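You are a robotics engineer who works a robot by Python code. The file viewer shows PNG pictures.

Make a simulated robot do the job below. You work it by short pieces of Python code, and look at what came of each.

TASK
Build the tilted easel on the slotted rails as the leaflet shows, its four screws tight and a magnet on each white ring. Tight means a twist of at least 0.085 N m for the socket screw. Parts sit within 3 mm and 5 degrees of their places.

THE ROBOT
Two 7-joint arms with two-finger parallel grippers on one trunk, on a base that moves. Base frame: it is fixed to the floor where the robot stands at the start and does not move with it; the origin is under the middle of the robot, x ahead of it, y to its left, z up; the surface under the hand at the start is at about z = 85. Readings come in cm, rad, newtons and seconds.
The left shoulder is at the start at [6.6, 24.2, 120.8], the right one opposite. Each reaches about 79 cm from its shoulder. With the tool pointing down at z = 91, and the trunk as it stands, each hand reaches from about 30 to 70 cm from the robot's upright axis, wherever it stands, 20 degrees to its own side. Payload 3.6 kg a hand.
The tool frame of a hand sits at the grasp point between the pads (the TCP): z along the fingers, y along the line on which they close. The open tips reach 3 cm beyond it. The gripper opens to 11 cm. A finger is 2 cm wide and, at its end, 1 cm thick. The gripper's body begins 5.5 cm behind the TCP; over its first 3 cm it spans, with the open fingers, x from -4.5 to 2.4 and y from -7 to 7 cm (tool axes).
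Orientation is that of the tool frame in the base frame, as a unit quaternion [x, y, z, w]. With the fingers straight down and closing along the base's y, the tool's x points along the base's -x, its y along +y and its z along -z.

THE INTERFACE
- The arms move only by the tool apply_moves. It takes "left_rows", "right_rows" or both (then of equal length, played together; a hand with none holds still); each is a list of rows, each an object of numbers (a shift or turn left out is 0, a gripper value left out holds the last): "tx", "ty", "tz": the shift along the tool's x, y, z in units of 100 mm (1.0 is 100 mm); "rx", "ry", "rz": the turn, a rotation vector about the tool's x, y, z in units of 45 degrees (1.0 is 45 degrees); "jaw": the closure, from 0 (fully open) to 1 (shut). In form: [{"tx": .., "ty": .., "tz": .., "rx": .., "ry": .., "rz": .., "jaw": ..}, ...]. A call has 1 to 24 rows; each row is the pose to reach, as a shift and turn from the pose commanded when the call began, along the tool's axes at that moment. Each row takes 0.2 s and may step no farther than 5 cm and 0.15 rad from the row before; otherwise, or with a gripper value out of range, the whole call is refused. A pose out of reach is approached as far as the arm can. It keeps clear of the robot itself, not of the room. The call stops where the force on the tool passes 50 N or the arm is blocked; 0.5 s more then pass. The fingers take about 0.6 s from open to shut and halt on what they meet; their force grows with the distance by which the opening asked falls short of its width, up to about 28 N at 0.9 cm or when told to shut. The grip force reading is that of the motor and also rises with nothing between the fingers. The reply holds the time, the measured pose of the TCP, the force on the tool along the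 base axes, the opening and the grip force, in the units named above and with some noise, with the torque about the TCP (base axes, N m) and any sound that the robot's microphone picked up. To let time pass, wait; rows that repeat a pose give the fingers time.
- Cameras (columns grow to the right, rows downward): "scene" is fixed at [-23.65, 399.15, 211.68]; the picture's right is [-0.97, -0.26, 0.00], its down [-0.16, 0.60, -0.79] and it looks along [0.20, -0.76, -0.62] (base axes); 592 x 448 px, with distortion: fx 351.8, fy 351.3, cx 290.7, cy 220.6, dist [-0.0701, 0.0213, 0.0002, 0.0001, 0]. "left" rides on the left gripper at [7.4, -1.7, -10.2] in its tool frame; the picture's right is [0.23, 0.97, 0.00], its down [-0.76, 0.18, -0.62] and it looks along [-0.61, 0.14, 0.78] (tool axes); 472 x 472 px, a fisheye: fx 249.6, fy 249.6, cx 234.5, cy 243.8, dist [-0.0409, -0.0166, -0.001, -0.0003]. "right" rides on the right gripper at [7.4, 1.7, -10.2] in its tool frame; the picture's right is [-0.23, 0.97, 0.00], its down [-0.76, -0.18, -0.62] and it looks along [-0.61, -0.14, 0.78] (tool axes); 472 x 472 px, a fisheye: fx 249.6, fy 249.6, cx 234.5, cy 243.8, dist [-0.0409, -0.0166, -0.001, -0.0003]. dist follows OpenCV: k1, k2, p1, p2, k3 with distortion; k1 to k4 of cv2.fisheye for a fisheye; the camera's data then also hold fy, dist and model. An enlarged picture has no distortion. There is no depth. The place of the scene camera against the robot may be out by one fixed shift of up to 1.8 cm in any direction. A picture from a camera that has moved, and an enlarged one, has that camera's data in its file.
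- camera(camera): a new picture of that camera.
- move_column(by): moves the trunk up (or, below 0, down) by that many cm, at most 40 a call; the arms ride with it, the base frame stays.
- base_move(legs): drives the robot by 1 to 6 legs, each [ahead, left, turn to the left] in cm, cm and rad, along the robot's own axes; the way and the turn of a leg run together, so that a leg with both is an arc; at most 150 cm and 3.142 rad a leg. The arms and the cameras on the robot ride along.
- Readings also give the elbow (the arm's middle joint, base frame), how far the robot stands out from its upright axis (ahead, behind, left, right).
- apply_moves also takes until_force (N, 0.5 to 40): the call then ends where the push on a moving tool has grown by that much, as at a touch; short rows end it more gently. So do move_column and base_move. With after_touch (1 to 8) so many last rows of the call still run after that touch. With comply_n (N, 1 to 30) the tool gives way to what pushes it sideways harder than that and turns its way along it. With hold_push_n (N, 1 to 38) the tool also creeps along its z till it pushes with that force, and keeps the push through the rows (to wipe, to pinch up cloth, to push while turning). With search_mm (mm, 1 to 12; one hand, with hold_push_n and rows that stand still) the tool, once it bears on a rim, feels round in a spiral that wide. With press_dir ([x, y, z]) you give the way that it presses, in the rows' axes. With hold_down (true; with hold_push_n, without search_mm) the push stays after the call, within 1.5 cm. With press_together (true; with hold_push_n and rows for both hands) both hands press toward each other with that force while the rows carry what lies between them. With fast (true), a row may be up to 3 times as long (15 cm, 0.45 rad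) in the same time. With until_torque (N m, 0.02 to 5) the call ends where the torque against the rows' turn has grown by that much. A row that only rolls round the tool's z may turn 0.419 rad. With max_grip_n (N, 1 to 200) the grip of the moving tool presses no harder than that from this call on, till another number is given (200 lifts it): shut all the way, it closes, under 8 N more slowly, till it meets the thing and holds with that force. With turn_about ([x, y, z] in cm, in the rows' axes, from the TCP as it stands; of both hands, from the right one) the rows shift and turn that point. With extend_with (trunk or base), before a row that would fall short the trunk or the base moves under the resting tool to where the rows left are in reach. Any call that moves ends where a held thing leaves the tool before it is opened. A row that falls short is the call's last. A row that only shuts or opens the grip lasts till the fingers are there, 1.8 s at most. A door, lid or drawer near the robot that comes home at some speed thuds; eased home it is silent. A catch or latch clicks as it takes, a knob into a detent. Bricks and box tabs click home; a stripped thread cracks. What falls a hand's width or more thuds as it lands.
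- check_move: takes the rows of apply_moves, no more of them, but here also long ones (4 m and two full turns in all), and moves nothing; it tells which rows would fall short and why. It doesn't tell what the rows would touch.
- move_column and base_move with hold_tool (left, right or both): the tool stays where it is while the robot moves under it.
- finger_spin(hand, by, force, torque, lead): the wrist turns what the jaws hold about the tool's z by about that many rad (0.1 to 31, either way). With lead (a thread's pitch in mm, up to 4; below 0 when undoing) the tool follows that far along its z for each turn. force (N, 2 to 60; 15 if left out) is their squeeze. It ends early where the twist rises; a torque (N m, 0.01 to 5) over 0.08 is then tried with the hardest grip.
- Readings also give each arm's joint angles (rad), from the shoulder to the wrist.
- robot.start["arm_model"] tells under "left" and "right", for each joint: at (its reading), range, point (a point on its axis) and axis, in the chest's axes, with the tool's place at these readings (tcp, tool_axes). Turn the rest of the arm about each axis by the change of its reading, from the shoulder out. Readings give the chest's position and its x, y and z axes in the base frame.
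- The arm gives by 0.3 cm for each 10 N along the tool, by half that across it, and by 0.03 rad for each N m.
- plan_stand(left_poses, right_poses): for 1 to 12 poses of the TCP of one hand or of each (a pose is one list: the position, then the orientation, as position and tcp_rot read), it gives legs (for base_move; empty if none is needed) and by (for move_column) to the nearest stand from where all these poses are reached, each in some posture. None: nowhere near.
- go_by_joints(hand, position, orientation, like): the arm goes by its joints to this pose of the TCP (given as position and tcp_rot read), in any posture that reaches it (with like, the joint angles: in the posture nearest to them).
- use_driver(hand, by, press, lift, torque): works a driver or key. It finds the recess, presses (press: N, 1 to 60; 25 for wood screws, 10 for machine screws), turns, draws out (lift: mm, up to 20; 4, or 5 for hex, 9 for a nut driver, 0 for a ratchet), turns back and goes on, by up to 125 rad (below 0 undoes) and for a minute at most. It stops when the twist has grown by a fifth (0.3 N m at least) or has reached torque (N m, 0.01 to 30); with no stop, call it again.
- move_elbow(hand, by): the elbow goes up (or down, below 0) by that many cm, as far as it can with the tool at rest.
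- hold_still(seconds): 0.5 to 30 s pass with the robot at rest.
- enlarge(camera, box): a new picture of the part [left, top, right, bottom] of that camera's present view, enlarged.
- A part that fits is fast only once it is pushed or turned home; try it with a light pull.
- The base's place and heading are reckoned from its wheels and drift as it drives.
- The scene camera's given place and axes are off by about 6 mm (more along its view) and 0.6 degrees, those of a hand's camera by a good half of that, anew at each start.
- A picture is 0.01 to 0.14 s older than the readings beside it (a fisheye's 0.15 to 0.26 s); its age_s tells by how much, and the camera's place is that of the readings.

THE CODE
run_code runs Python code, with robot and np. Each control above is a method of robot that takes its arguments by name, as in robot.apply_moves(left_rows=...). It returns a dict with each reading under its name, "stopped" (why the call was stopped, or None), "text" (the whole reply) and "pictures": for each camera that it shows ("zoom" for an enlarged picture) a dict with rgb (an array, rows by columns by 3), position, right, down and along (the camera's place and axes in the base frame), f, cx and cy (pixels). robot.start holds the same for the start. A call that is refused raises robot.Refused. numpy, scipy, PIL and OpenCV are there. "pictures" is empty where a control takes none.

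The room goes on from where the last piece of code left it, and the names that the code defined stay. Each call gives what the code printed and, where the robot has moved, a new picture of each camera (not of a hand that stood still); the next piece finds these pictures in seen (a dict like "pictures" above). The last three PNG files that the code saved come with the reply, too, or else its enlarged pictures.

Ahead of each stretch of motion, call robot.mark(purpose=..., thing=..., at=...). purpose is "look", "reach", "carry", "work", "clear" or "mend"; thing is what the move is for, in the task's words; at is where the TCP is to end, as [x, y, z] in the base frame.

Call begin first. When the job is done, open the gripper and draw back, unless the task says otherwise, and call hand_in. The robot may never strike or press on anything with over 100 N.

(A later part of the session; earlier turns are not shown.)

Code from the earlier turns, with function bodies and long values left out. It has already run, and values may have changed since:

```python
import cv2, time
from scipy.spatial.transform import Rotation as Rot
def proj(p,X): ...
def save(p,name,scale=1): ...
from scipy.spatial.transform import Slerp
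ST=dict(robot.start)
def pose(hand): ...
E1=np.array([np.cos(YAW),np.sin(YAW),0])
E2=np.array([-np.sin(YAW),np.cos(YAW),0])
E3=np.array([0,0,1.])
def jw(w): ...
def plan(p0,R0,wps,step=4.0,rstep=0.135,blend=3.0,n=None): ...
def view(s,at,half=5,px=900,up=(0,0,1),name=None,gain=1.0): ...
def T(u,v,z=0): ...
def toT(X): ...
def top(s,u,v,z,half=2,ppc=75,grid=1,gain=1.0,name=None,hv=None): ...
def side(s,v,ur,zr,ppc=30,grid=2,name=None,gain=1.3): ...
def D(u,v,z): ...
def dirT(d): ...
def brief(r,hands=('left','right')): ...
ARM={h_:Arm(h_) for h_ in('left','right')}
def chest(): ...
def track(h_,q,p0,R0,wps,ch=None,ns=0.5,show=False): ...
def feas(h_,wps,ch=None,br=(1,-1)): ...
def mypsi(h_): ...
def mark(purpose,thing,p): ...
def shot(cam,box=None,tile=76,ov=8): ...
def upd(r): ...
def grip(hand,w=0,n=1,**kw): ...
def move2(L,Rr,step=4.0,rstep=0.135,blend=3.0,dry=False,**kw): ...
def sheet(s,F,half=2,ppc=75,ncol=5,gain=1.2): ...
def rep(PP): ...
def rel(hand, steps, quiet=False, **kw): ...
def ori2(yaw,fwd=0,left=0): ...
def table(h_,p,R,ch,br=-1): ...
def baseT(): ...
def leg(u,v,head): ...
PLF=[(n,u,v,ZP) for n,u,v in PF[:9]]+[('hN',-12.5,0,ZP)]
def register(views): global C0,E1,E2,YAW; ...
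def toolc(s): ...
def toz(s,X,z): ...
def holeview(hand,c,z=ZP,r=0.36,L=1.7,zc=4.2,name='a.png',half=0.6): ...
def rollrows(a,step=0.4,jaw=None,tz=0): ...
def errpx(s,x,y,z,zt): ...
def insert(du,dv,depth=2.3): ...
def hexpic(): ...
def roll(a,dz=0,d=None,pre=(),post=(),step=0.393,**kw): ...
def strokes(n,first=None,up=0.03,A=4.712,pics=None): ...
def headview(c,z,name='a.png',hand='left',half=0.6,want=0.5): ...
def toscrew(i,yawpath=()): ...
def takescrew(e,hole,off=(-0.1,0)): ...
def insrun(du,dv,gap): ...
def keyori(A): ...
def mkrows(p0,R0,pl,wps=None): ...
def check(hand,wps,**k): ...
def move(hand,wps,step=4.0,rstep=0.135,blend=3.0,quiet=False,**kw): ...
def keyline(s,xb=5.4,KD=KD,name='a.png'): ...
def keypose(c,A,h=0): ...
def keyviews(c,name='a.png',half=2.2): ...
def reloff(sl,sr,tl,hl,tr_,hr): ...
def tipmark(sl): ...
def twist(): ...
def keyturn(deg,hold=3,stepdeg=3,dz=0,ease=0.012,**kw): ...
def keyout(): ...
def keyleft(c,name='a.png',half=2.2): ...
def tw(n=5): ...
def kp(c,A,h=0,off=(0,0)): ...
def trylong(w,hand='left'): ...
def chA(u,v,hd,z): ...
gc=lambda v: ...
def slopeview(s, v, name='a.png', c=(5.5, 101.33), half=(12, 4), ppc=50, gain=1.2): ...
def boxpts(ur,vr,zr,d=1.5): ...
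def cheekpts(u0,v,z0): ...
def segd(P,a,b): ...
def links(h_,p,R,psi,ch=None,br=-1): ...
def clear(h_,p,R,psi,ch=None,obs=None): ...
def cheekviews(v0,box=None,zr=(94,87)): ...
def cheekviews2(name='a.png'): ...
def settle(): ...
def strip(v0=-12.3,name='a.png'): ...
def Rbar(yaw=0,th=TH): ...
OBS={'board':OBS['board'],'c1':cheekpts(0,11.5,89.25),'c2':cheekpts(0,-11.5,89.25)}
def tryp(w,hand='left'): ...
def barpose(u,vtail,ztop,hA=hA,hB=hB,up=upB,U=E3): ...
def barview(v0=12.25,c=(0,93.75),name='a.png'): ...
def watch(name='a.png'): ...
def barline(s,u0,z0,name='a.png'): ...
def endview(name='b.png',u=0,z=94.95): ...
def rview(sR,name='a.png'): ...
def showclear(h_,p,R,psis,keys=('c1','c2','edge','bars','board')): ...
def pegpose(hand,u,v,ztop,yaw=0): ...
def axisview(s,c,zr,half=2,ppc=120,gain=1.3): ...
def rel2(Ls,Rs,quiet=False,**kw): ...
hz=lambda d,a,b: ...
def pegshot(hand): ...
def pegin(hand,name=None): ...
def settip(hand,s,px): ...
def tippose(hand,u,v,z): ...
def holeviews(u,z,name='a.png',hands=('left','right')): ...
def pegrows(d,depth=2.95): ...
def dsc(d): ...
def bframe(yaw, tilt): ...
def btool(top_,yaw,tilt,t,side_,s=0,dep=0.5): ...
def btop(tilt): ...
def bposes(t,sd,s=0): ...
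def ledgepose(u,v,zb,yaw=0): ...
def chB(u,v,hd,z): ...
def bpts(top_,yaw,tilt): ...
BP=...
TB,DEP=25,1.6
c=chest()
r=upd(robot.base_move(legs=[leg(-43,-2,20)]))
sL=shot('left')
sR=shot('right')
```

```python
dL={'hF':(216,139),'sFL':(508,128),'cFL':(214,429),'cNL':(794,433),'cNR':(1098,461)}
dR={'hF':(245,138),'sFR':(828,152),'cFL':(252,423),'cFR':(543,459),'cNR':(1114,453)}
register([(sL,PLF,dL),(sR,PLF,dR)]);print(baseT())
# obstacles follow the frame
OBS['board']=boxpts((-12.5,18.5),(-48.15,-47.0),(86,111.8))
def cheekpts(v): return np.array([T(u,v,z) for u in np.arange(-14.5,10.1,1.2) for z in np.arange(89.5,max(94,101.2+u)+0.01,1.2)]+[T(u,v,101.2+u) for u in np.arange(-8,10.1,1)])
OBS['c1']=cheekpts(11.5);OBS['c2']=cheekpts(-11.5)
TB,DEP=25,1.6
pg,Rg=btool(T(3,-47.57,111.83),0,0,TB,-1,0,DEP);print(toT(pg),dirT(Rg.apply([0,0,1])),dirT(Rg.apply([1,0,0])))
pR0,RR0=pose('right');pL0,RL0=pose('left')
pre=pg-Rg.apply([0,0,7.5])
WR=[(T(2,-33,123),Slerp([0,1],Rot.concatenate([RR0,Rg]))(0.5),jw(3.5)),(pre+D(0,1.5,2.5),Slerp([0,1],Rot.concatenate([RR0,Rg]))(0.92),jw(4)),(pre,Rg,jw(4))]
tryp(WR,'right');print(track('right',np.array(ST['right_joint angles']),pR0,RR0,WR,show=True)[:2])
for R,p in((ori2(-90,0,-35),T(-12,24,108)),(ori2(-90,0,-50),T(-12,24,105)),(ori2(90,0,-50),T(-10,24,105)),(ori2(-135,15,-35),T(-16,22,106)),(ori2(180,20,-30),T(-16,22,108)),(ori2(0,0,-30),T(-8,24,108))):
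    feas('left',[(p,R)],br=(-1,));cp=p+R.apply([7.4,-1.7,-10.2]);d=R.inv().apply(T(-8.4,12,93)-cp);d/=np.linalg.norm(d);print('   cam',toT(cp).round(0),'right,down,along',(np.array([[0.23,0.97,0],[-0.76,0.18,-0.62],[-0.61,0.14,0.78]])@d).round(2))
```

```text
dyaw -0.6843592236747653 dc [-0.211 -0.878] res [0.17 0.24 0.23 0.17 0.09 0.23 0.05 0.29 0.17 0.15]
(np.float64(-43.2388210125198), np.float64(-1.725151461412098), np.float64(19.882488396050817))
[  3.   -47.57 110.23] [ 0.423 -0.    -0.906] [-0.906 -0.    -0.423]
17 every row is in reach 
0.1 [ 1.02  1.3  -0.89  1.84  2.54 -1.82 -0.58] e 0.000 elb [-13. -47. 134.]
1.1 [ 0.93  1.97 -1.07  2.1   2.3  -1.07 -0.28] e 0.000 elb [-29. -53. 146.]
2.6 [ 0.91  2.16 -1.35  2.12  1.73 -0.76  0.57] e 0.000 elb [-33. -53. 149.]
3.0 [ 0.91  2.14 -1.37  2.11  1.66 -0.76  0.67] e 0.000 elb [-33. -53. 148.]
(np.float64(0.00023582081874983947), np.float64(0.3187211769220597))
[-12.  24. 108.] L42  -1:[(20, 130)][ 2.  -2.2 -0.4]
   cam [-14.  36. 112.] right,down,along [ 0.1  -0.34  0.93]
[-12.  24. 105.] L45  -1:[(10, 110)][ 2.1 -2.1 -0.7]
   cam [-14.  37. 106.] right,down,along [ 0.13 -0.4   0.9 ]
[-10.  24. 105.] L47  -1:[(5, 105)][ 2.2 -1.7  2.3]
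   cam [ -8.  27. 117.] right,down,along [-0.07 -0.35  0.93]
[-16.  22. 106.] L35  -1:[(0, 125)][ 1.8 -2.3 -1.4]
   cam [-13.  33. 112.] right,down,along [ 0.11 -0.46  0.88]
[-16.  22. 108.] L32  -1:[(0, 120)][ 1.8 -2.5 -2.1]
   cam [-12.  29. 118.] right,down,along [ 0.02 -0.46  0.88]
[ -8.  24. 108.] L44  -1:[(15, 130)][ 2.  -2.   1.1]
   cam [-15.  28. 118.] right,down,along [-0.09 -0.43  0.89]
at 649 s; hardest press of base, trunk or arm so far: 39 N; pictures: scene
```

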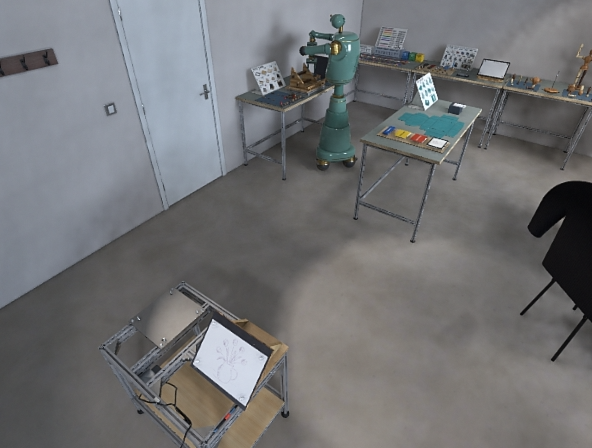

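```python
RLo=ori2(-90,0,-35)
WL=[(T(-11,13,111),Slerp([0,1],Rot.concatenate([RL0,RLo]))(0.5),jw(5)),(T(-11,25,108),RLo,jw(3.5))]
tryp(WL,'left')
mark('reach','board',pre)
r=move2(WL,WR)
settle()
sR=shot('right',[130,0,360,290]);sR['tcp']=toolc(sR);print(toT(sR['tcp'][0]),toT(sR['position']),mypsi('right'))
save(top(sR,0,-47.5,111.83,15,50,1,1.3,hv=4).transpose(1,0,2),'a.png')
save(side(sR,-47.0,(-15,21),(113,84),ppc=35,grid=2),'b.png')
```

```text
7 every row is in reach 
left T [-11.017  25.059 108.13 ] z [ 0.003 -0.577 -0.817] y [1.    0.001 0.004] F [-0.6  0.5  0. ] M [-0.03  0.01 -0.01] w 3.44 g 0.1
   elbow [-36.2  49.  127.6] q [1.059, 0.819, -1.333, 1.761, 2.129, -1.386, -0.745]
right T [ -0.189 -47.662 117.16 ] z [ 0.421  0.005 -0.907] y [-0.006  1.     0.003] F [ 0.7 -1.1  0.3] M [-0.04 -0.01 -0.01] w 4.04 g 0.0
   elbow [-30.5 -50.7 152.8] q [0.593, 2.192, -1.234, 2.107, 1.698, -0.515, 0.595]
t 652.7 stopped: None chest [24.27, 14.94, 138.77] base [23.05, 14.52, -0.027]
  | left joints allow a turn about the tool's z of: [2.443, -4.538]
  | right joints allow a turn about the tool's z of: [3.491, -3.665]
  | hardest press of base, trunk or arm so far: 39 N
[ -0.227 -47.65  117.234] [-11.566 -46.235 123.301] 130.0
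at 653 s; hardest press of base, trunk or arm so far: 39 N; pictures: scene, right, left, a.png, b.png
```

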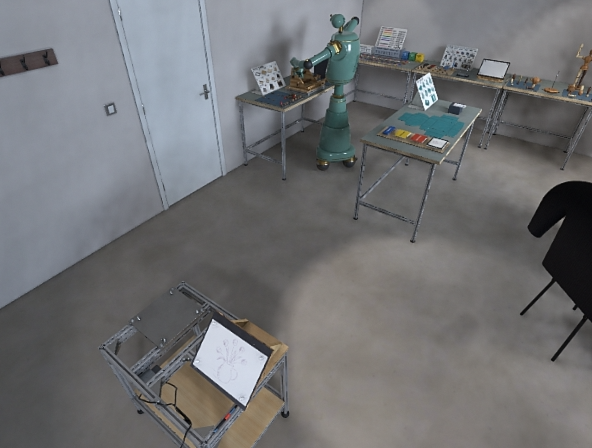

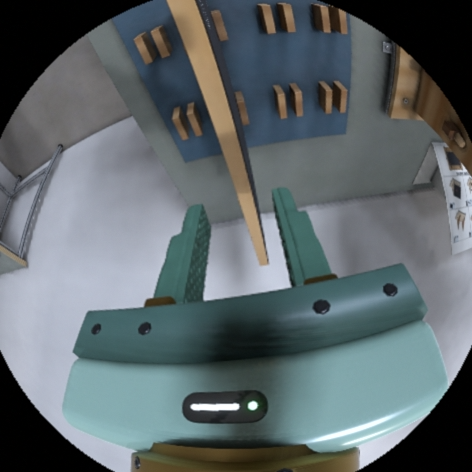

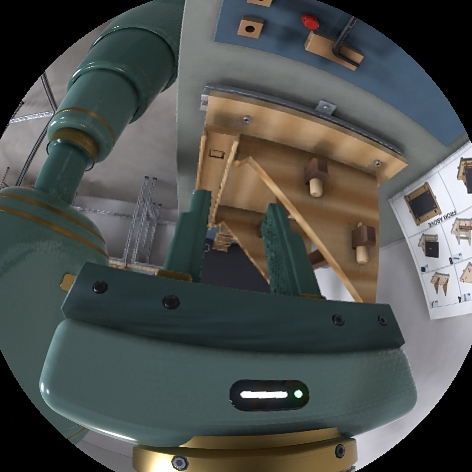

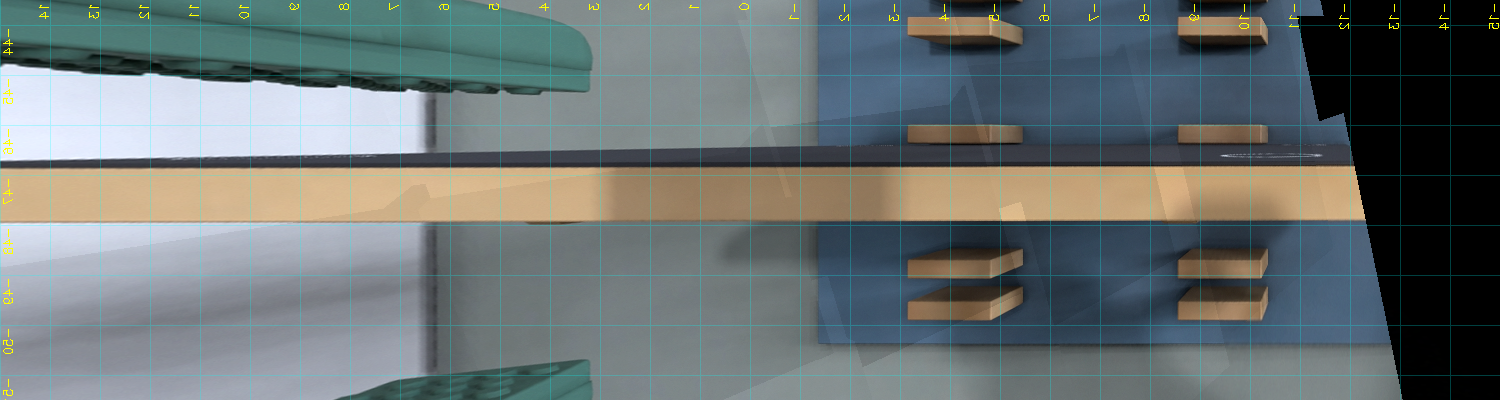

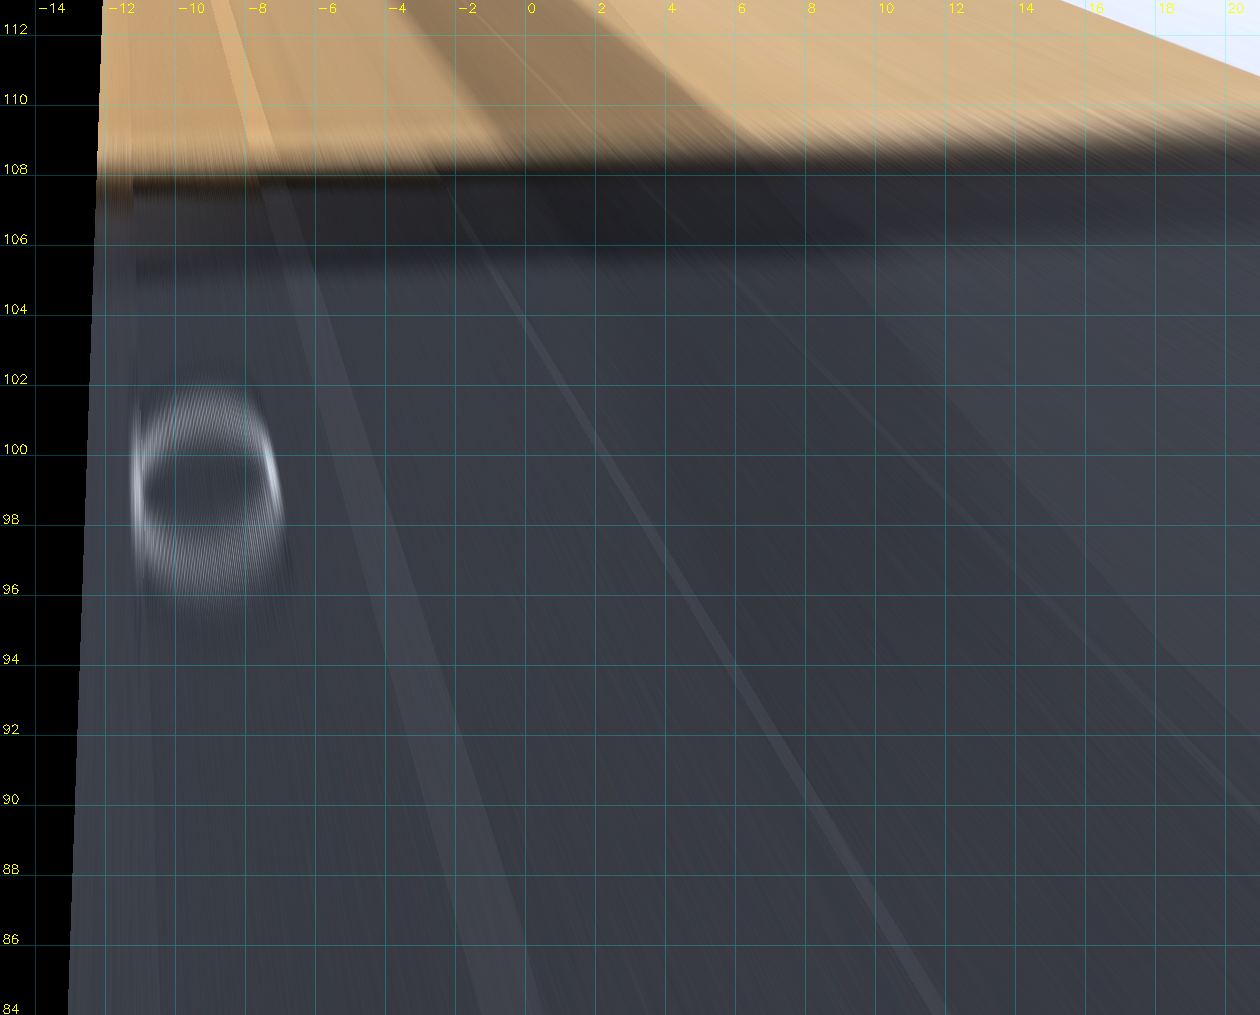

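```python
save(top(sR,16,-47.4,111.83,4,60,1,1.3,hv=2),'a.png')
RACK=T(2.85,-47.35,111.83)
BP=[(RACK,0,0),(RACK+E3*4.5,0,0),(RACK+D(-1,1,10),8,0),(T(-2,-38,123),45,4),(T(-4.5,-24,123),85,10),(T(-4.5,-10,122),90,13),(btop(15)+E3*2,90,15),(btop(30),90,30),(btop(45),90,45)]
W=[btool(*b,TB,-1,0,DEP) for b in BP]
tryp(W,'right')
w,m,Q=track('right',np.array(ST['right_joint angles']),*pose('right'),W,show=True);print(w,m)
table('right',*W[0],chest())
```

```text
25 every row is in reach 
0.3 [ 0.6   2.12 -1.25  2.07  1.6  -0.53  0.68] e 0.000 elb [-29. -52. 151.]
2.1 [ 0.6   2.07 -1.2   2.02  1.65 -0.58  0.65] e 0.000 elb [-28. -52. 150.]
3.2 [ 0.78  2.16 -1.19  2.09  1.98 -0.76  0.26] e 0.000 elb [-32. -52. 151.]
4.2 [ 1.08  2.07 -1.26  2.19  2.28 -1.12 -0.2 ] e 0.000 elb [-32. -54. 146.]
5.2 [ 1.08  1.64 -1.09  2.27  2.38 -1.46 -0.13] e 0.000 elb [-21. -52. 140.]
6.0 [ 1.13  1.2  -1.09  2.22  2.24 -1.58  0.26] e 0.000 elb [-11. -45. 134.]
7.3 [ 1.17  0.81 -1.18  1.88  2.21 -1.63  0.32] e 0.000 elb [ -5. -35. 130.]
8.3 [ 1.12  0.64 -1.15  1.36  2.48 -1.85  0.13] e 0.000 elb [ -4. -30. 128.]
9.0 [ 1.08  0.39 -0.93  0.83  2.61 -2.28  0.17] e 0.001 elb [ -4. -23. 125.]
0.0007960822113866757 0.23966413162612188
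0 [ 0.17  0.31  1.04  1.97  1.35 -2.54  0.48] 0.32
20 [-0.08  0.46  0.93  1.97  1.43 -2.29  0.57] 0.54
40 [-0.33  0.64  0.85  1.97  1.46 -1.98  0.62] 0.54
60 [-0.61  0.83  0.84  1.97  1.48 -1.66  0.66] 0.54
80 [-0.97  1.01  0.91  1.97  1.48 -1.33  0.69] 0.18
100 [-1.48  1.16  1.16  1.97  1.47 -0.99  0.73] -0.33
120 [-2.23  1.21  1.64  1.97  1.43 -0.66  0.78] -1.07
140 [ 3.36  1.12  2.07  1.97  1.31 -0.32  0.93] -0.4
160 [ 2.9   0.96  2.27  1.97 -0.28 -0.09  2.59] 0.07
180 [ 2.57  0.78  2.31  1.97 -1.16 -0.37 -2.48] 0.26
at 653 s; hardest press of base, trunk or arm so far: 39 N; pictures: scene, a.png
```

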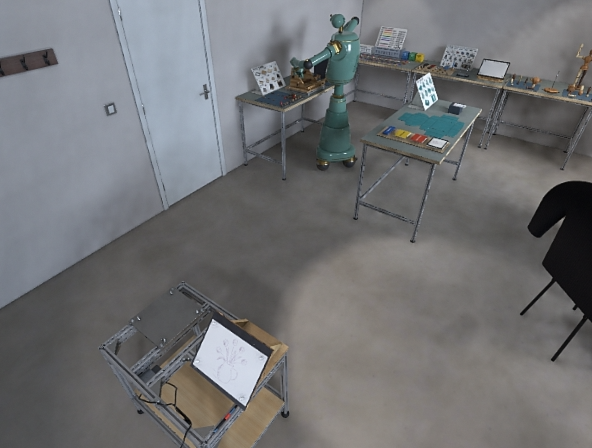

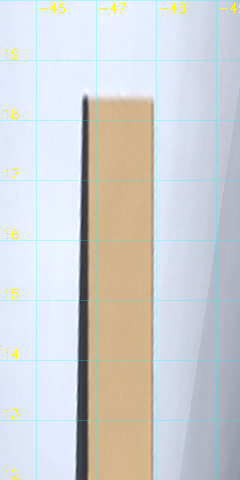

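```python
RACK=T(2.85,-47.36,111.83);pg,Rg=btool(RACK,0,0,TB,-1,0,DEP)
d=pg-sR['tcp'][0];rv=(Rg*sR['tcp'][1].inv()).as_rotvec();print(dirT(d),np.degrees(dirT(rv)))
mark('reach','board',pose('right')[0]+d)
lat=E2*(d@E2);ax=d-lat
r=rel('right',[(lat*0.8+ax*0.25,rv,jw(3.6)),(lat+ax*0.6,rv,jw(3.0)),(lat+ax*0.9,rv,jw(2.6)),(d,rv,jw(2.4))],until_force=6)
if not r['stopped']: grip('right',0)
settle();brief(None,('right',))
sR=shot('right',[130,0,360,290]);sR['tcp']=toolc(sR);print(toT(sR['tcp'][0]),toT(sR['position']),mypsi('right'))
```

```text
[ 3.077  0.29  -7.004] [-0.272 -0.162 -0.412]
right T [  2.797 -47.414 109.95 ] z [ 0.428 -0.01  -0.904] y [ 0.011  1.    -0.006] F [-0.6 -0.1 -0.6] M [0.04 0.01 0.03] w 2.34 g 0.1
   elbow [-25.8 -52.5 146.9] q [0.546, 1.953, -1.265, 1.963, 1.365, -0.492, 0.864]
t 656.9 stopped: None chest [24.27, 14.94, 138.77] base [23.05, 14.52, -0.027]
  | right joints allow a turn about the tool's z of: [2.094, -6.283]
  | hardest press of base, trunk or arm so far: 39 N
right T [  2.922 -47.516 109.98 ] z [ 0.428  0.003 -0.904] y [0.    1.    0.004] F [0.9 1.6 0.9] M [0.32 0.07 0.3 ] w 1.18 g 27.8
   elbow [-25.7 -52.4 147.1] q [0.543, 1.955, -1.267, 1.96, 1.386, -0.475, 0.833]
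t 657.5 stopped: None chest [24.3, 14.96, 138.77] base [23.06, 14.52, -0.027]
  | right joints allow a turn about the tool's z of: [2.094, -6.283]
  | hardest press of base, trunk or arm so far: 39 N
right T [  2.922 -47.516 109.98 ] z [ 0.428  0.003 -0.904] y [0.    1.    0.004] F [1.9 1.5 2.1] M [0.38 0.2  0.29] w 1.18 g 27.8
   elbow [-25.7 -52.4 147.1] q [0.543, 1.955, -1.267, 1.96, 1.389, -0.475, 0.829]
[  2.896 -47.432 110.05 ] [ -8.474 -45.899 116.029] 130.0
at 658 s; hardest press of base, trunk or arm so far: 39 N; pictures: scene, right, 2477_zoom.png, 2478_zoom.png, 2479_zoom.png
```

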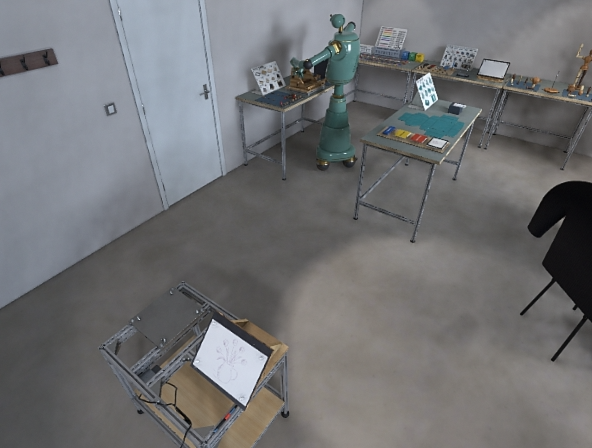

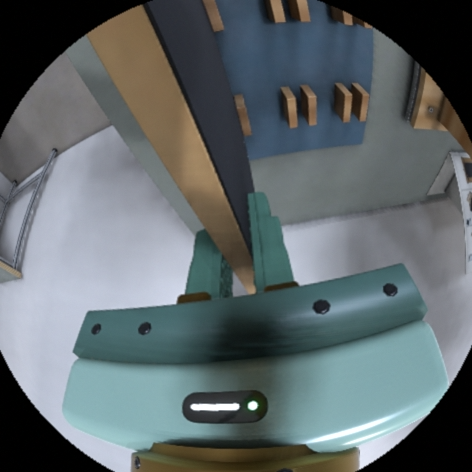

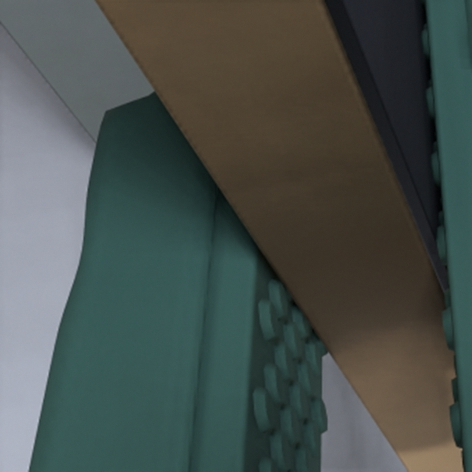

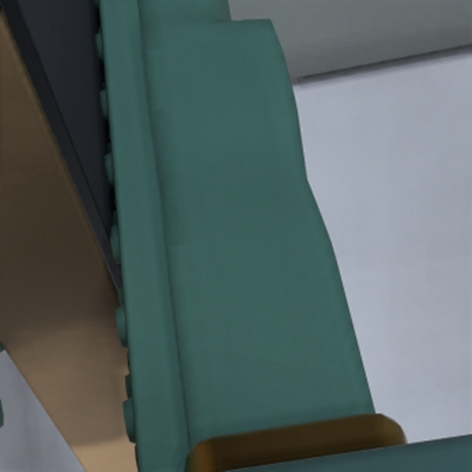

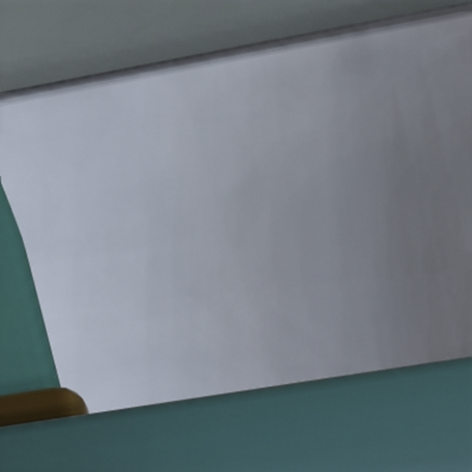

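```python
p,R=sR['tcp'];print(dirT(R.apply([0,0,1])),dirT(R.apply([0,1,0])))
pk,Rk=pose('right')
BT=R.inv().apply(T(2.85,-47.40,111.83)-p);BR=Rk.inv()*Rot.from_matrix(np.stack([np.cross(-E3,E2),-E3,E2],1));print(BT)
sR0=sR;save(top(sR,0,-47.4,111.83,10,60,1,1.3,hv=2.5),'a.png')
rv=D(0.010,0,0.009)
mark('carry','board',pose('right')[0]+E3*5)
r=rel('right',[(E3*0.4,rv),(E3*1.4,rv),(E3*3,rv),(E3*4.4,rv),(E3*5,rv),(E3*5,rv),(E3*5,rv)])
print(dirT(np.array(ST['right_mean force'])))
sR=shot('right',[130,0,360,290]);sR['tcp']=toolc(sR);p,R=sR['tcp'];c=toT(p+R.apply(BT));print(c)
save(np.hstack([top(sR0,0,-47.4,111.83,10,50,1,1.3,hv=2.5),top(sR,c[0]-2.85,c[1],c[2],10,50,1,1.3,hv=2.5)]),'a.png')
```

```text
[ 0.427  0.002 -0.904] [0.002 1.    0.003]
[-0.718  0.037 -1.629]
right T [  2.839 -47.495 114.99 ] z [ 0.427  0.002 -0.904] y [0.003 1.    0.004] F [  0.2   0.2 -10. ] M [-0.01  0.02  0.  ] w 1.18 g 28.3
   elbow [-27.8 -51.9 150. ] q [0.572, 2.063, -1.19, 2.016, 1.614, -0.562, 0.698]
t 660.3 stopped: None chest [24.23, 14.91, 138.93] base [23.05, 14.52, -0.027]
  | right joints allow a turn about the tool's z of: [3.491, -3.665]
  | hardest press of base, trunk or arm so far: 39 N
[  0.072   0.007 -10.36 ]
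[  2.809 -47.312 116.892]
at 660 s; hardest press of base, trunk or arm so far: 39 N; pictures: scene, right, a.png
```

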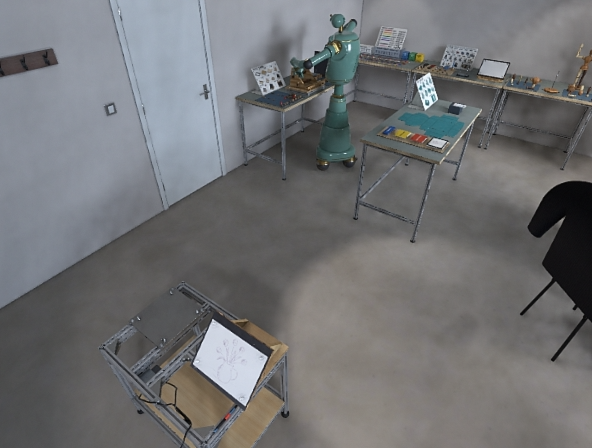

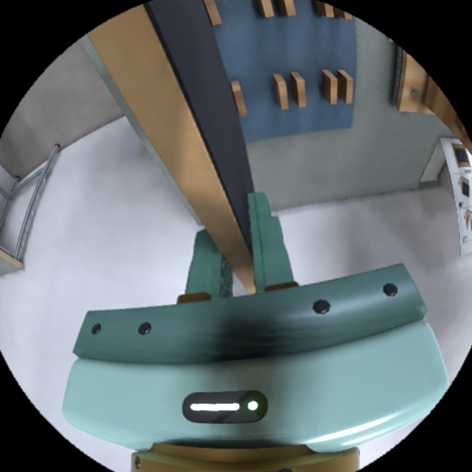

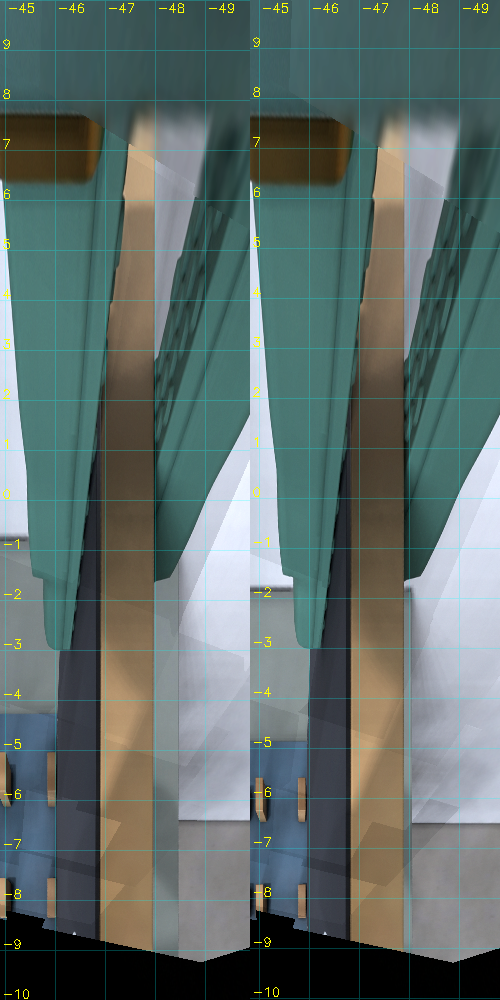

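```python
from scipy.spatial import cKDTree
def bpose(top_,yaw,tilt):
    br,bd,bn=bframe(yaw,tilt);Rb=Rot.from_matrix(np.stack([np.cross(bd,bn),bd,bn],1));R=Rb*BR.inv();return top_-R.apply(BT),R
ESl=D(0.7071,0,0.7071);VN=T(-8.4,0,92.82)
def btop2(tilt,up=0,dv=0,V=None):
    br,bd,bn=bframe(90,tilt);return (VN if V is None else V)+ESl*1.15*np.sin(np.radians(max(0,45-tilt)))-bd*(26+up)+bn*0.575+E2*dv
def bcloud(p,R):
    Rb=R*BR;g=[[a,b,c] for a in np.linspace(-15.5,15.5,32) for b in np.linspace(0,26,27) for c in(-0.6,0.6)]+[[a,b,-1.8] for a in(-10.6,10.6) for b in np.linspace(6,20,15)]
    return p+R.apply(BT)+Rb.apply(g)
EZ=np.vstack([boxpts((-14.8,-10.5),(-15.5,15.5),(92,93.7),0.8),OBS['c1']+E2*0.75,OBS['c1']-E2*0.75,OBS['c2']+E2*0.75,OBS['c2']-E2*0.75,boxpts((-1,1),(-15.2,15.2),(92,97.1),0.8),boxpts((6,8),(-15.2,15.2),(99.4,104.7),0.8)]);KD=cKDTree(EZ)
BPs=[(T(2.4,-47.2,120),0,0),(T(0,-44,124),22,0),(T(-5,-39,124.5),62,2),(T(-7.5,-30,124.5),88,4),(T(-6.5,-14,123.5),90,7),(btop2(12,3.2,-2),90,12),(btop2(12,1.8),90,12)]
W=[bpose(*b) for b in BPs];p0,R0=pose('right')
pl=plan(p0,R0,W,3.0,0.11,3.0);print(len(pl),[round(KD.query(bcloud(p,R))[0].min(),1) for p,R,s in pl])
tryp(W,'right')
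w,m,Q=track('right',np.array(ST['right_joint angles']),p0,R0,W,show=True);print(w,m)
o=[]
for q_,(p,R,s) in zip(Q,plan(p0,R0,W)):
    J=ARM['right'].fk(q_,chest())[2];P=bcloud(p,R);o.append(round(min(segd(P,J[1],J[3]),segd(P,J[3],J[5])),1))
print(o)
```

```text
26 [np.float64(31.2), np.float64(30.1), np.float64(27.9), np.float64(25.3), np.float64(22.5), np.float64(19.8), np.float64(17.3), np.float64(15.1), np.float64(13.1), np.float64(11.5), np.float64(9.5), np.float64(7.1), np.float64(5.1), np.float64(4.8), np.float64(4.1), np.float64(4.0), np.float64(3.9), np.float64(3.9), np.float64(3.9), np.float64(3.9), np.float64(3.6), np.float64(3.1), np.float64(2.6), np.float64(2.1), np.float64(1.5), np.float64(1.0)]
21 every row is in reach 
0.7 [ 0.62  2.11 -1.18  2.04  1.7  -0.61  0.65] e 0.000 elb [-29. -52. 151.]
1.3 [ 0.71  2.16 -1.18  2.08  1.86 -0.68  0.43] e 0.000 elb [-31. -52. 151.]
2.0 [ 0.92  2.19 -1.23  2.12  2.07 -0.87  0.1 ] e 0.000 elb [-34. -52. 150.]
3.2 [ 1.32  2.12 -1.38  2.19  2.41 -1.38 -0.45] e 0.000 elb [-35. -54. 143.]
4.1 [ 1.34  1.92 -1.34  2.33  2.43 -1.48 -0.4 ] e 0.000 elb [-29. -54. 142.]
5.1 [ 1.31  1.35 -1.28  2.35  2.2  -1.46  0.18] e 0.000 elb [-13. -48. 137.]
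6.3 [ 1.33  0.92 -1.33  2.07  2.12 -1.48  0.35] e 0.000 elb [ -5. -38. 134.]
7.0 [ 1.32  0.87 -1.34  2.05  2.08 -1.47  0.36] e 0.000 elb [ -5. -37. 133.]
0.0003169572958175093 0.12099232307344465
[np.float64(15.4), np.float64(15.4), np.float64(15.4), np.float64(15.4), np.float64(15.4), np.float64(15.4), np.float64(15.4), np.float64(15.4), np.float64(15.4), np.float64(15.4), np.float64(15.4), np.float64(15.4), np.float64(15.4), np.float64(15.4), np.float64(15.3), np.float64(15.1), np.float64(14.7), np.float64(14.5), np.float64(14.3), np.float64(14.4), np.float64(14.5)]
at 660 s; hardest press of base, trunk or arm so far: 39 N; pictures: scene
```

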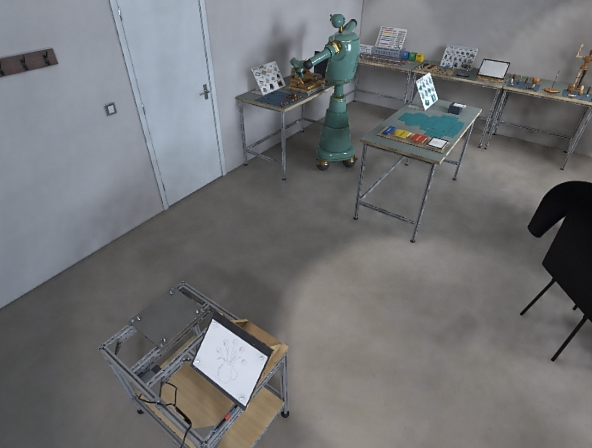

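```python
print(len(plan(p0,R0,W,3.4,0.12,3.0)))
mark('carry','board',W[-1][0])
r=move('right',W,3.4,0.12)
settle();print(dirT(np.array(ST['right_mean force'])),dirT(np.array(ST['right_torque'])))
sL=shot('left',[150,90,380,290]);sR=shot('right',[130,0,400,290]);sR['tcp']=toolc(sR);print(toT(sL['position']),toT(sR['position']))
def drawboard(v,p,R):
    im=v['rgb'].copy();Rb=R*BR;c=p+R.apply(BT)
    P={(i,j,k):c+Rb.apply([15.5*i,26*j,0.59*k]) for i in(-1,1) for j in(0,1) for k in(-1,1)}
    for a in P:
        for b in P:
            if a<b and sum(x!=y for x,y in zip(a,b))==1:
                X=np.linspace(P[a],P[b],40);X=X[(X-v['position'])@v['along']>2]
                if len(X)>1: cv2.polylines(im,[np.clip(proj(v,X),-5000,5000).round().astype(np.int32)],False,(0,255,255),1,cv2.LINE_AA)
    return im
vL=view(sL,T(-8,13,95.5),6,850,gain=1.3);vR=view(sR,T(-9,-12,95),7,850,up=-E1,gain=1.3)
save(np.hstack([drawboard(vL,*sR['tcp']),drawboard(vR,*sR['tcp'])]),'a.png')
```

```text
24
right T [ -3.304   0.37  118.89 ] z [-0.19   0.422 -0.886] y [-0.978 -0.004  0.208] F [  0.2  -0.6 -11.1] M [-0.01 -0.26 -0.04] w 1.18 g 27.7
   elbow [ -5.4 -35.1 128.2] q [1.079, 0.796, -1.035, 2.059, 2.077, -1.726, 0.494]
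t 665.7 stopped: None chest [24.23, 14.98, 138.73] base [23.05, 14.52, -0.027]
  | right joints allow a turn about the tool's z of: [3.316, -4.014]
  | hardest press of base, trunk or arm so far: 39 N
[ 0.242  0.149 -9.97 ] [ 0.017 -0.262 -0.02 ]
[-13.05   37.278 112.177] [ -3.539 -10.959 125.015]
at 666 s; hardest press of base, trunk or arm so far: 39 N; pictures: scene, right, a.png
```

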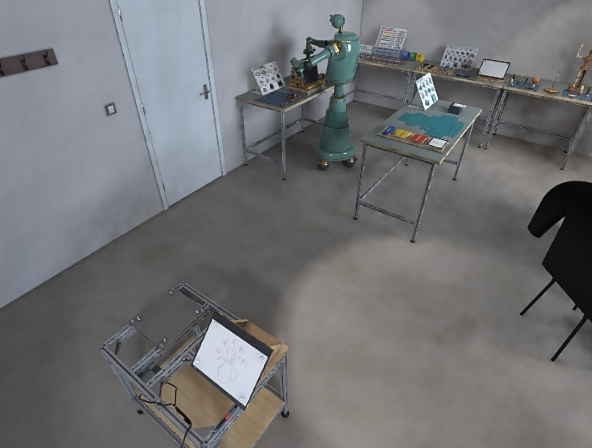

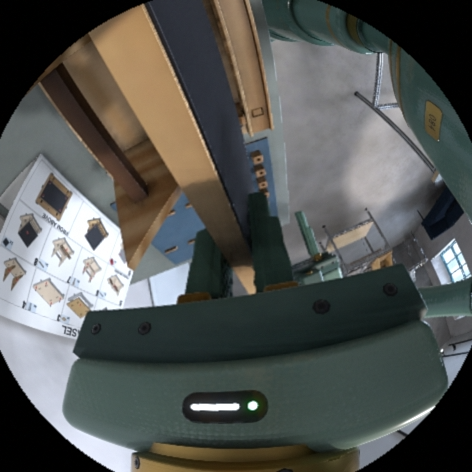

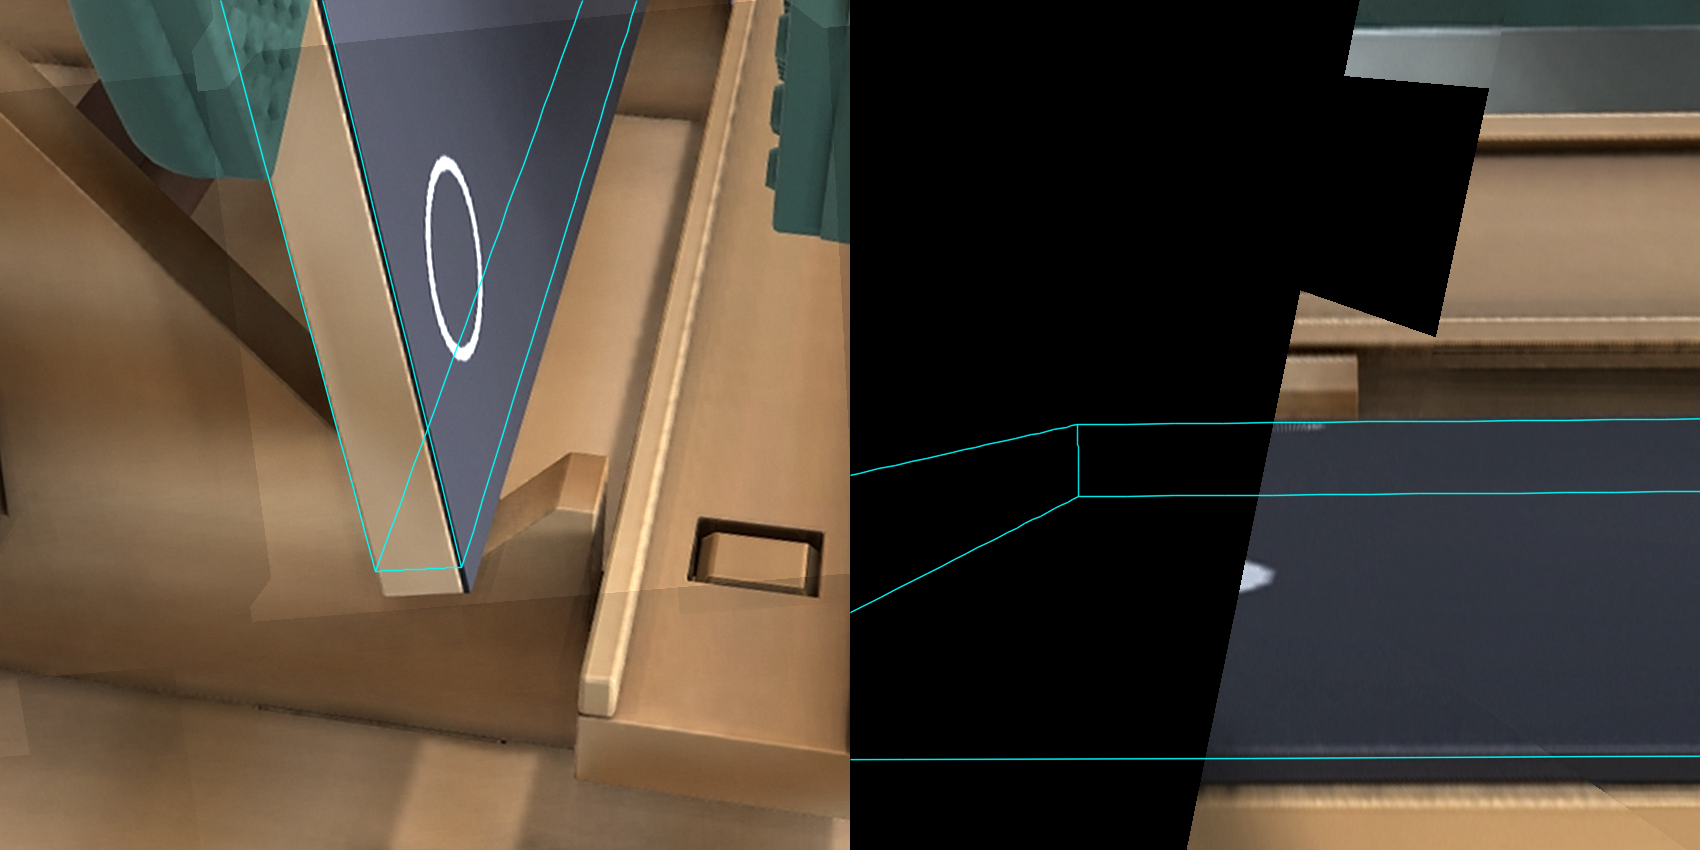

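```python
vR=view(sR,T(-9.5,13,94.5),5,850,up=E3,gain=1.5);vL=view(sL,T(-9.5,13.5,94),5,850,gain=1.3)
vR2=view(sR,T(-9.5,-10,94.5),5,850,up=E2,gain=1.5)
save(np.hstack([drawboard(vL,*sR['tcp']),drawboard(vR,*sR['tcp'])]),'a.png')
p,R=sR['tcp'];Rb=R*BR;c=p+R.apply(BT);print(toT(c),[dirT(x) for x in Rb.as_matrix().T])
for i in(-1,1): print(toT(c+Rb.apply([15.5*i,26,0.59])),toT(c+Rb.apply([15.5*i,26,-0.59])))
```

```text
[ -3.008   0.365 120.585] [array([-0.003,  1.   , -0.002]), array([-0.209, -0.003, -0.978]), array([-0.978, -0.003,  0.209])]
[ -8.97  -15.218  95.322] [ -7.816 -15.215  95.075]
[-9.071 15.782 95.244] [-7.917 15.785 94.998]
at 666 s; hardest press of base, trunk or arm so far: 39 N; pictures: a.png
```

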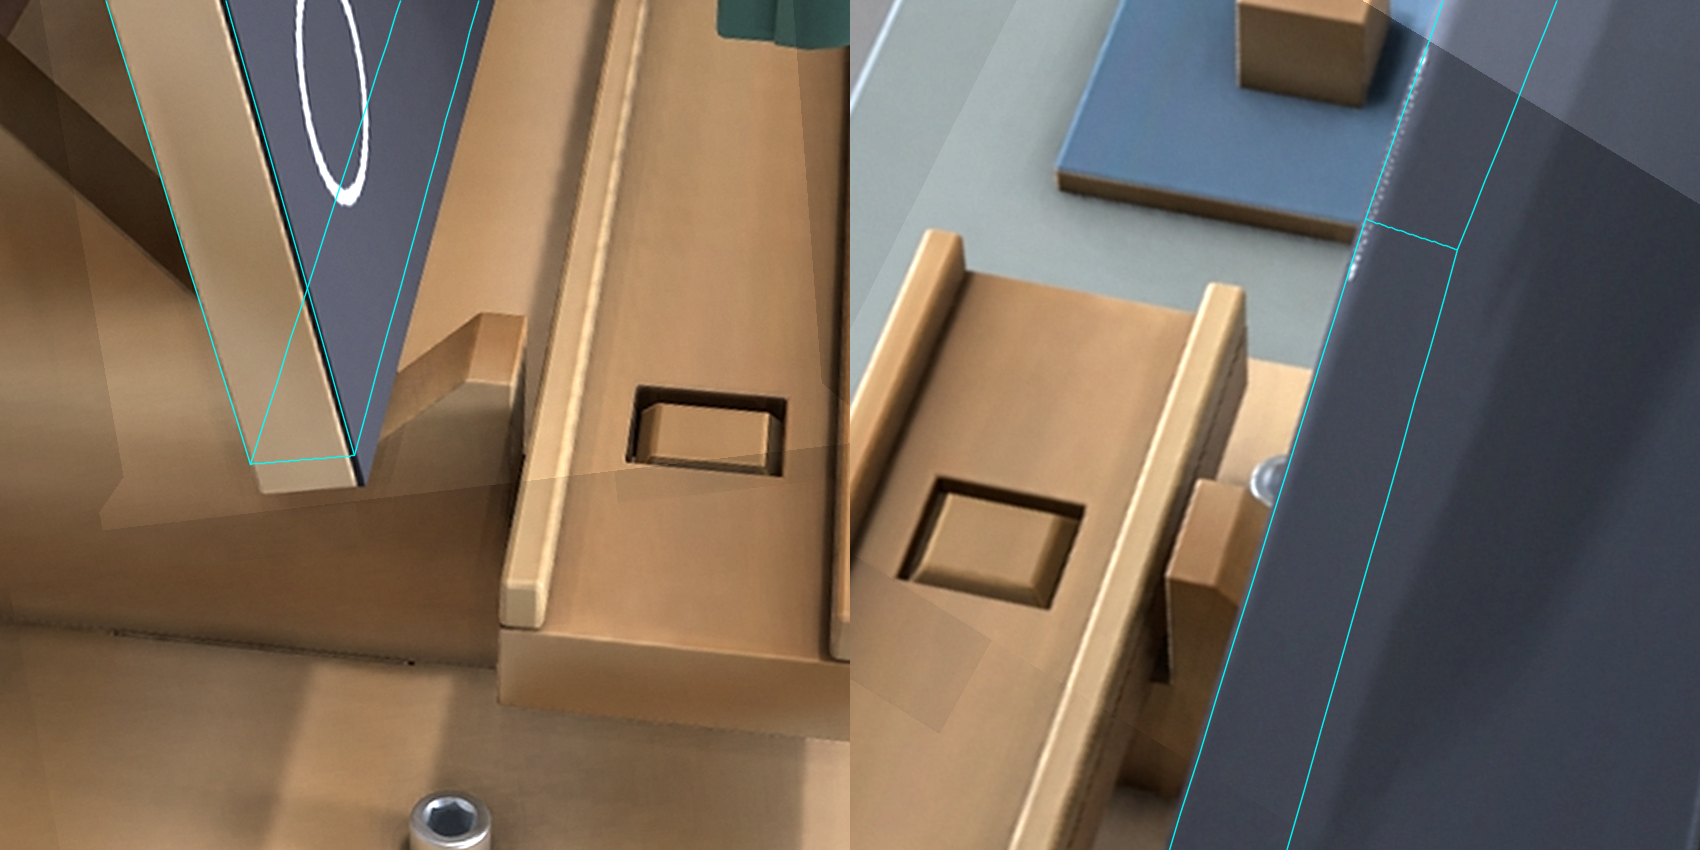

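```python
save(np.vstack([np.hstack([top(sR,-10.5,11.5,94,2.5,120,0.5,1.5),top(sR,-10.5,-11,94,2.5,120,0.5,1.5)]),np.hstack([top(sL,-10.5,11.5,94,2.5,120,0.5,1.3),side(sL,15.8,(-6,-11),(97.5,92.5),120,0.5)])]),'a.png')
```

```text
at 666 s; hardest press of base, trunk or arm so far: 39 N; pictures: a.png
```

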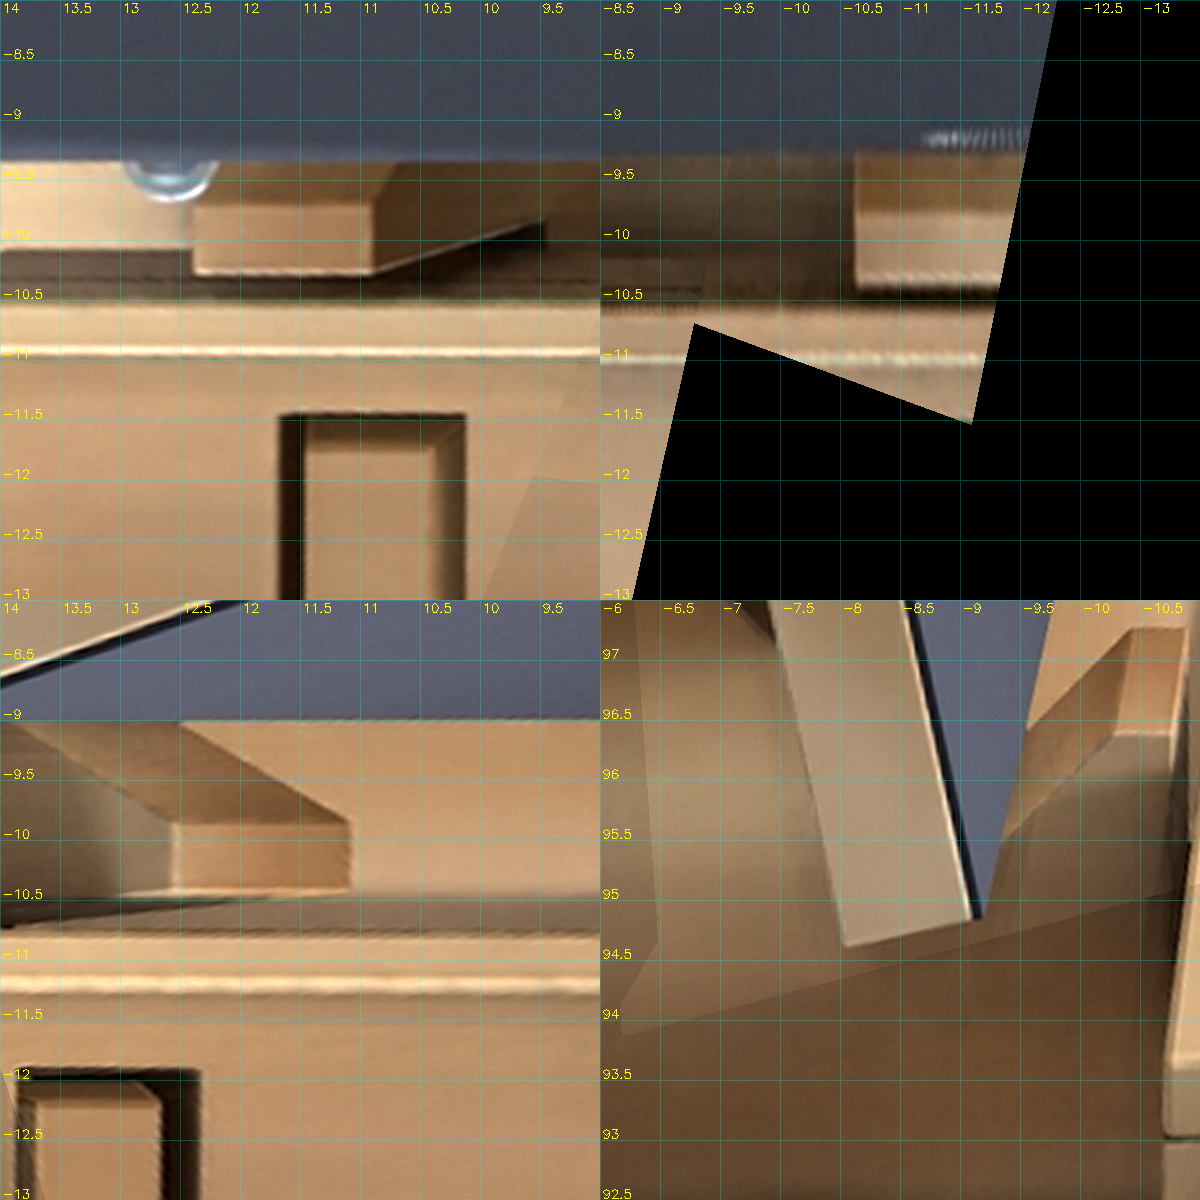

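```python
h=D(-0.05,-0.17,0);rv=D(0.001,0,-0.007)
mark('carry','board',pose('right')[0]+h-E3*1.7)
r=rel('right',[(h-E3*0.5,rv),(h-E3*1.0,rv),(h-E3*1.35,rv),(h-E3*1.6,rv),(h-E3*1.8,rv),(h-E3*2.0,rv)],until_force=4)
settle();print(dirT(np.array(ST['right_mean force'])),dirT(np.array(ST['right_torque'])))
sL=shot('left',[150,90,380,290]);sR=shot('right',[130,0,400,290]);sR['tcp']=toolc(sR)
p,R=sR['tcp'];Rb=R*BR;c=p+R.apply(BT);print(toT(c),[dirT(x) for x in Rb.as_matrix().T])
for i in(-1,1): print(toT(c+Rb.apply([15.5*i,26,0.59])),toT(c+Rb.apply([15.5*i,26,-0.59])))
save(np.vstack([np.hstack([top(sR,-10.5,11.5,94,2.5,120,0.5,1.5),top(sR,-10.5,-11,94,2.5,120,0.5,1.5)]),np.hstack([top(sL,-10.5,11.5,94,2.5,120,0.5,1.3),side(sL,15.85,(-6,-11),(96.5,91.5),120,0.5)])]),'a.png')
```

```text
right T [ -3.332   0.005 117.23 ] z [-0.196  0.428 -0.882] y [-0.976  0.004  0.218] F [  0.    0.2 -10.3] M [-0.1  -0.18  0.  ] w 1.18 g 28.3
   elbow [ -6.2 -35.5 127.6] q [1.031, 0.808, -1.033, 2.053, 2.04, -1.695, 0.459]
t 668.0 stopped: stopped in row 6 (right hand): the force on the tool changed by as much as was asked; the commanded pose now lies on the row's line, as far along as the tool got chest [24.2, 15.0, 138.73] base [23.05, 14.52, -0.027]
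  | right joints allow a turn about the tool's z of: [2.793, -4.014]
  | hardest press of base, trunk or arm so far: 39 N
  | stopped in row 6 (right hand): the force on the tool changed by as much as was asked; the commanded pose now lies on the row's line, as far along as the tool got
[ 0.184  0.352 -9.58 ] [-0.042 -0.167 -0.03 ]
[ -3.041  -0.011 119.029] [array([ 0.006,  1.   , -0.002]), array([-0.215, -0.   , -0.977]), array([-0.976,  0.006,  0.215])]
[ -9.307 -15.52   93.794] [ -8.154 -15.527  93.54 ]
[-9.134 15.48  93.74 ] [-7.981 15.473 93.486]
at 668 s; hardest press of base, trunk or arm so far: 39 N; pictures: scene, right, a.png
```

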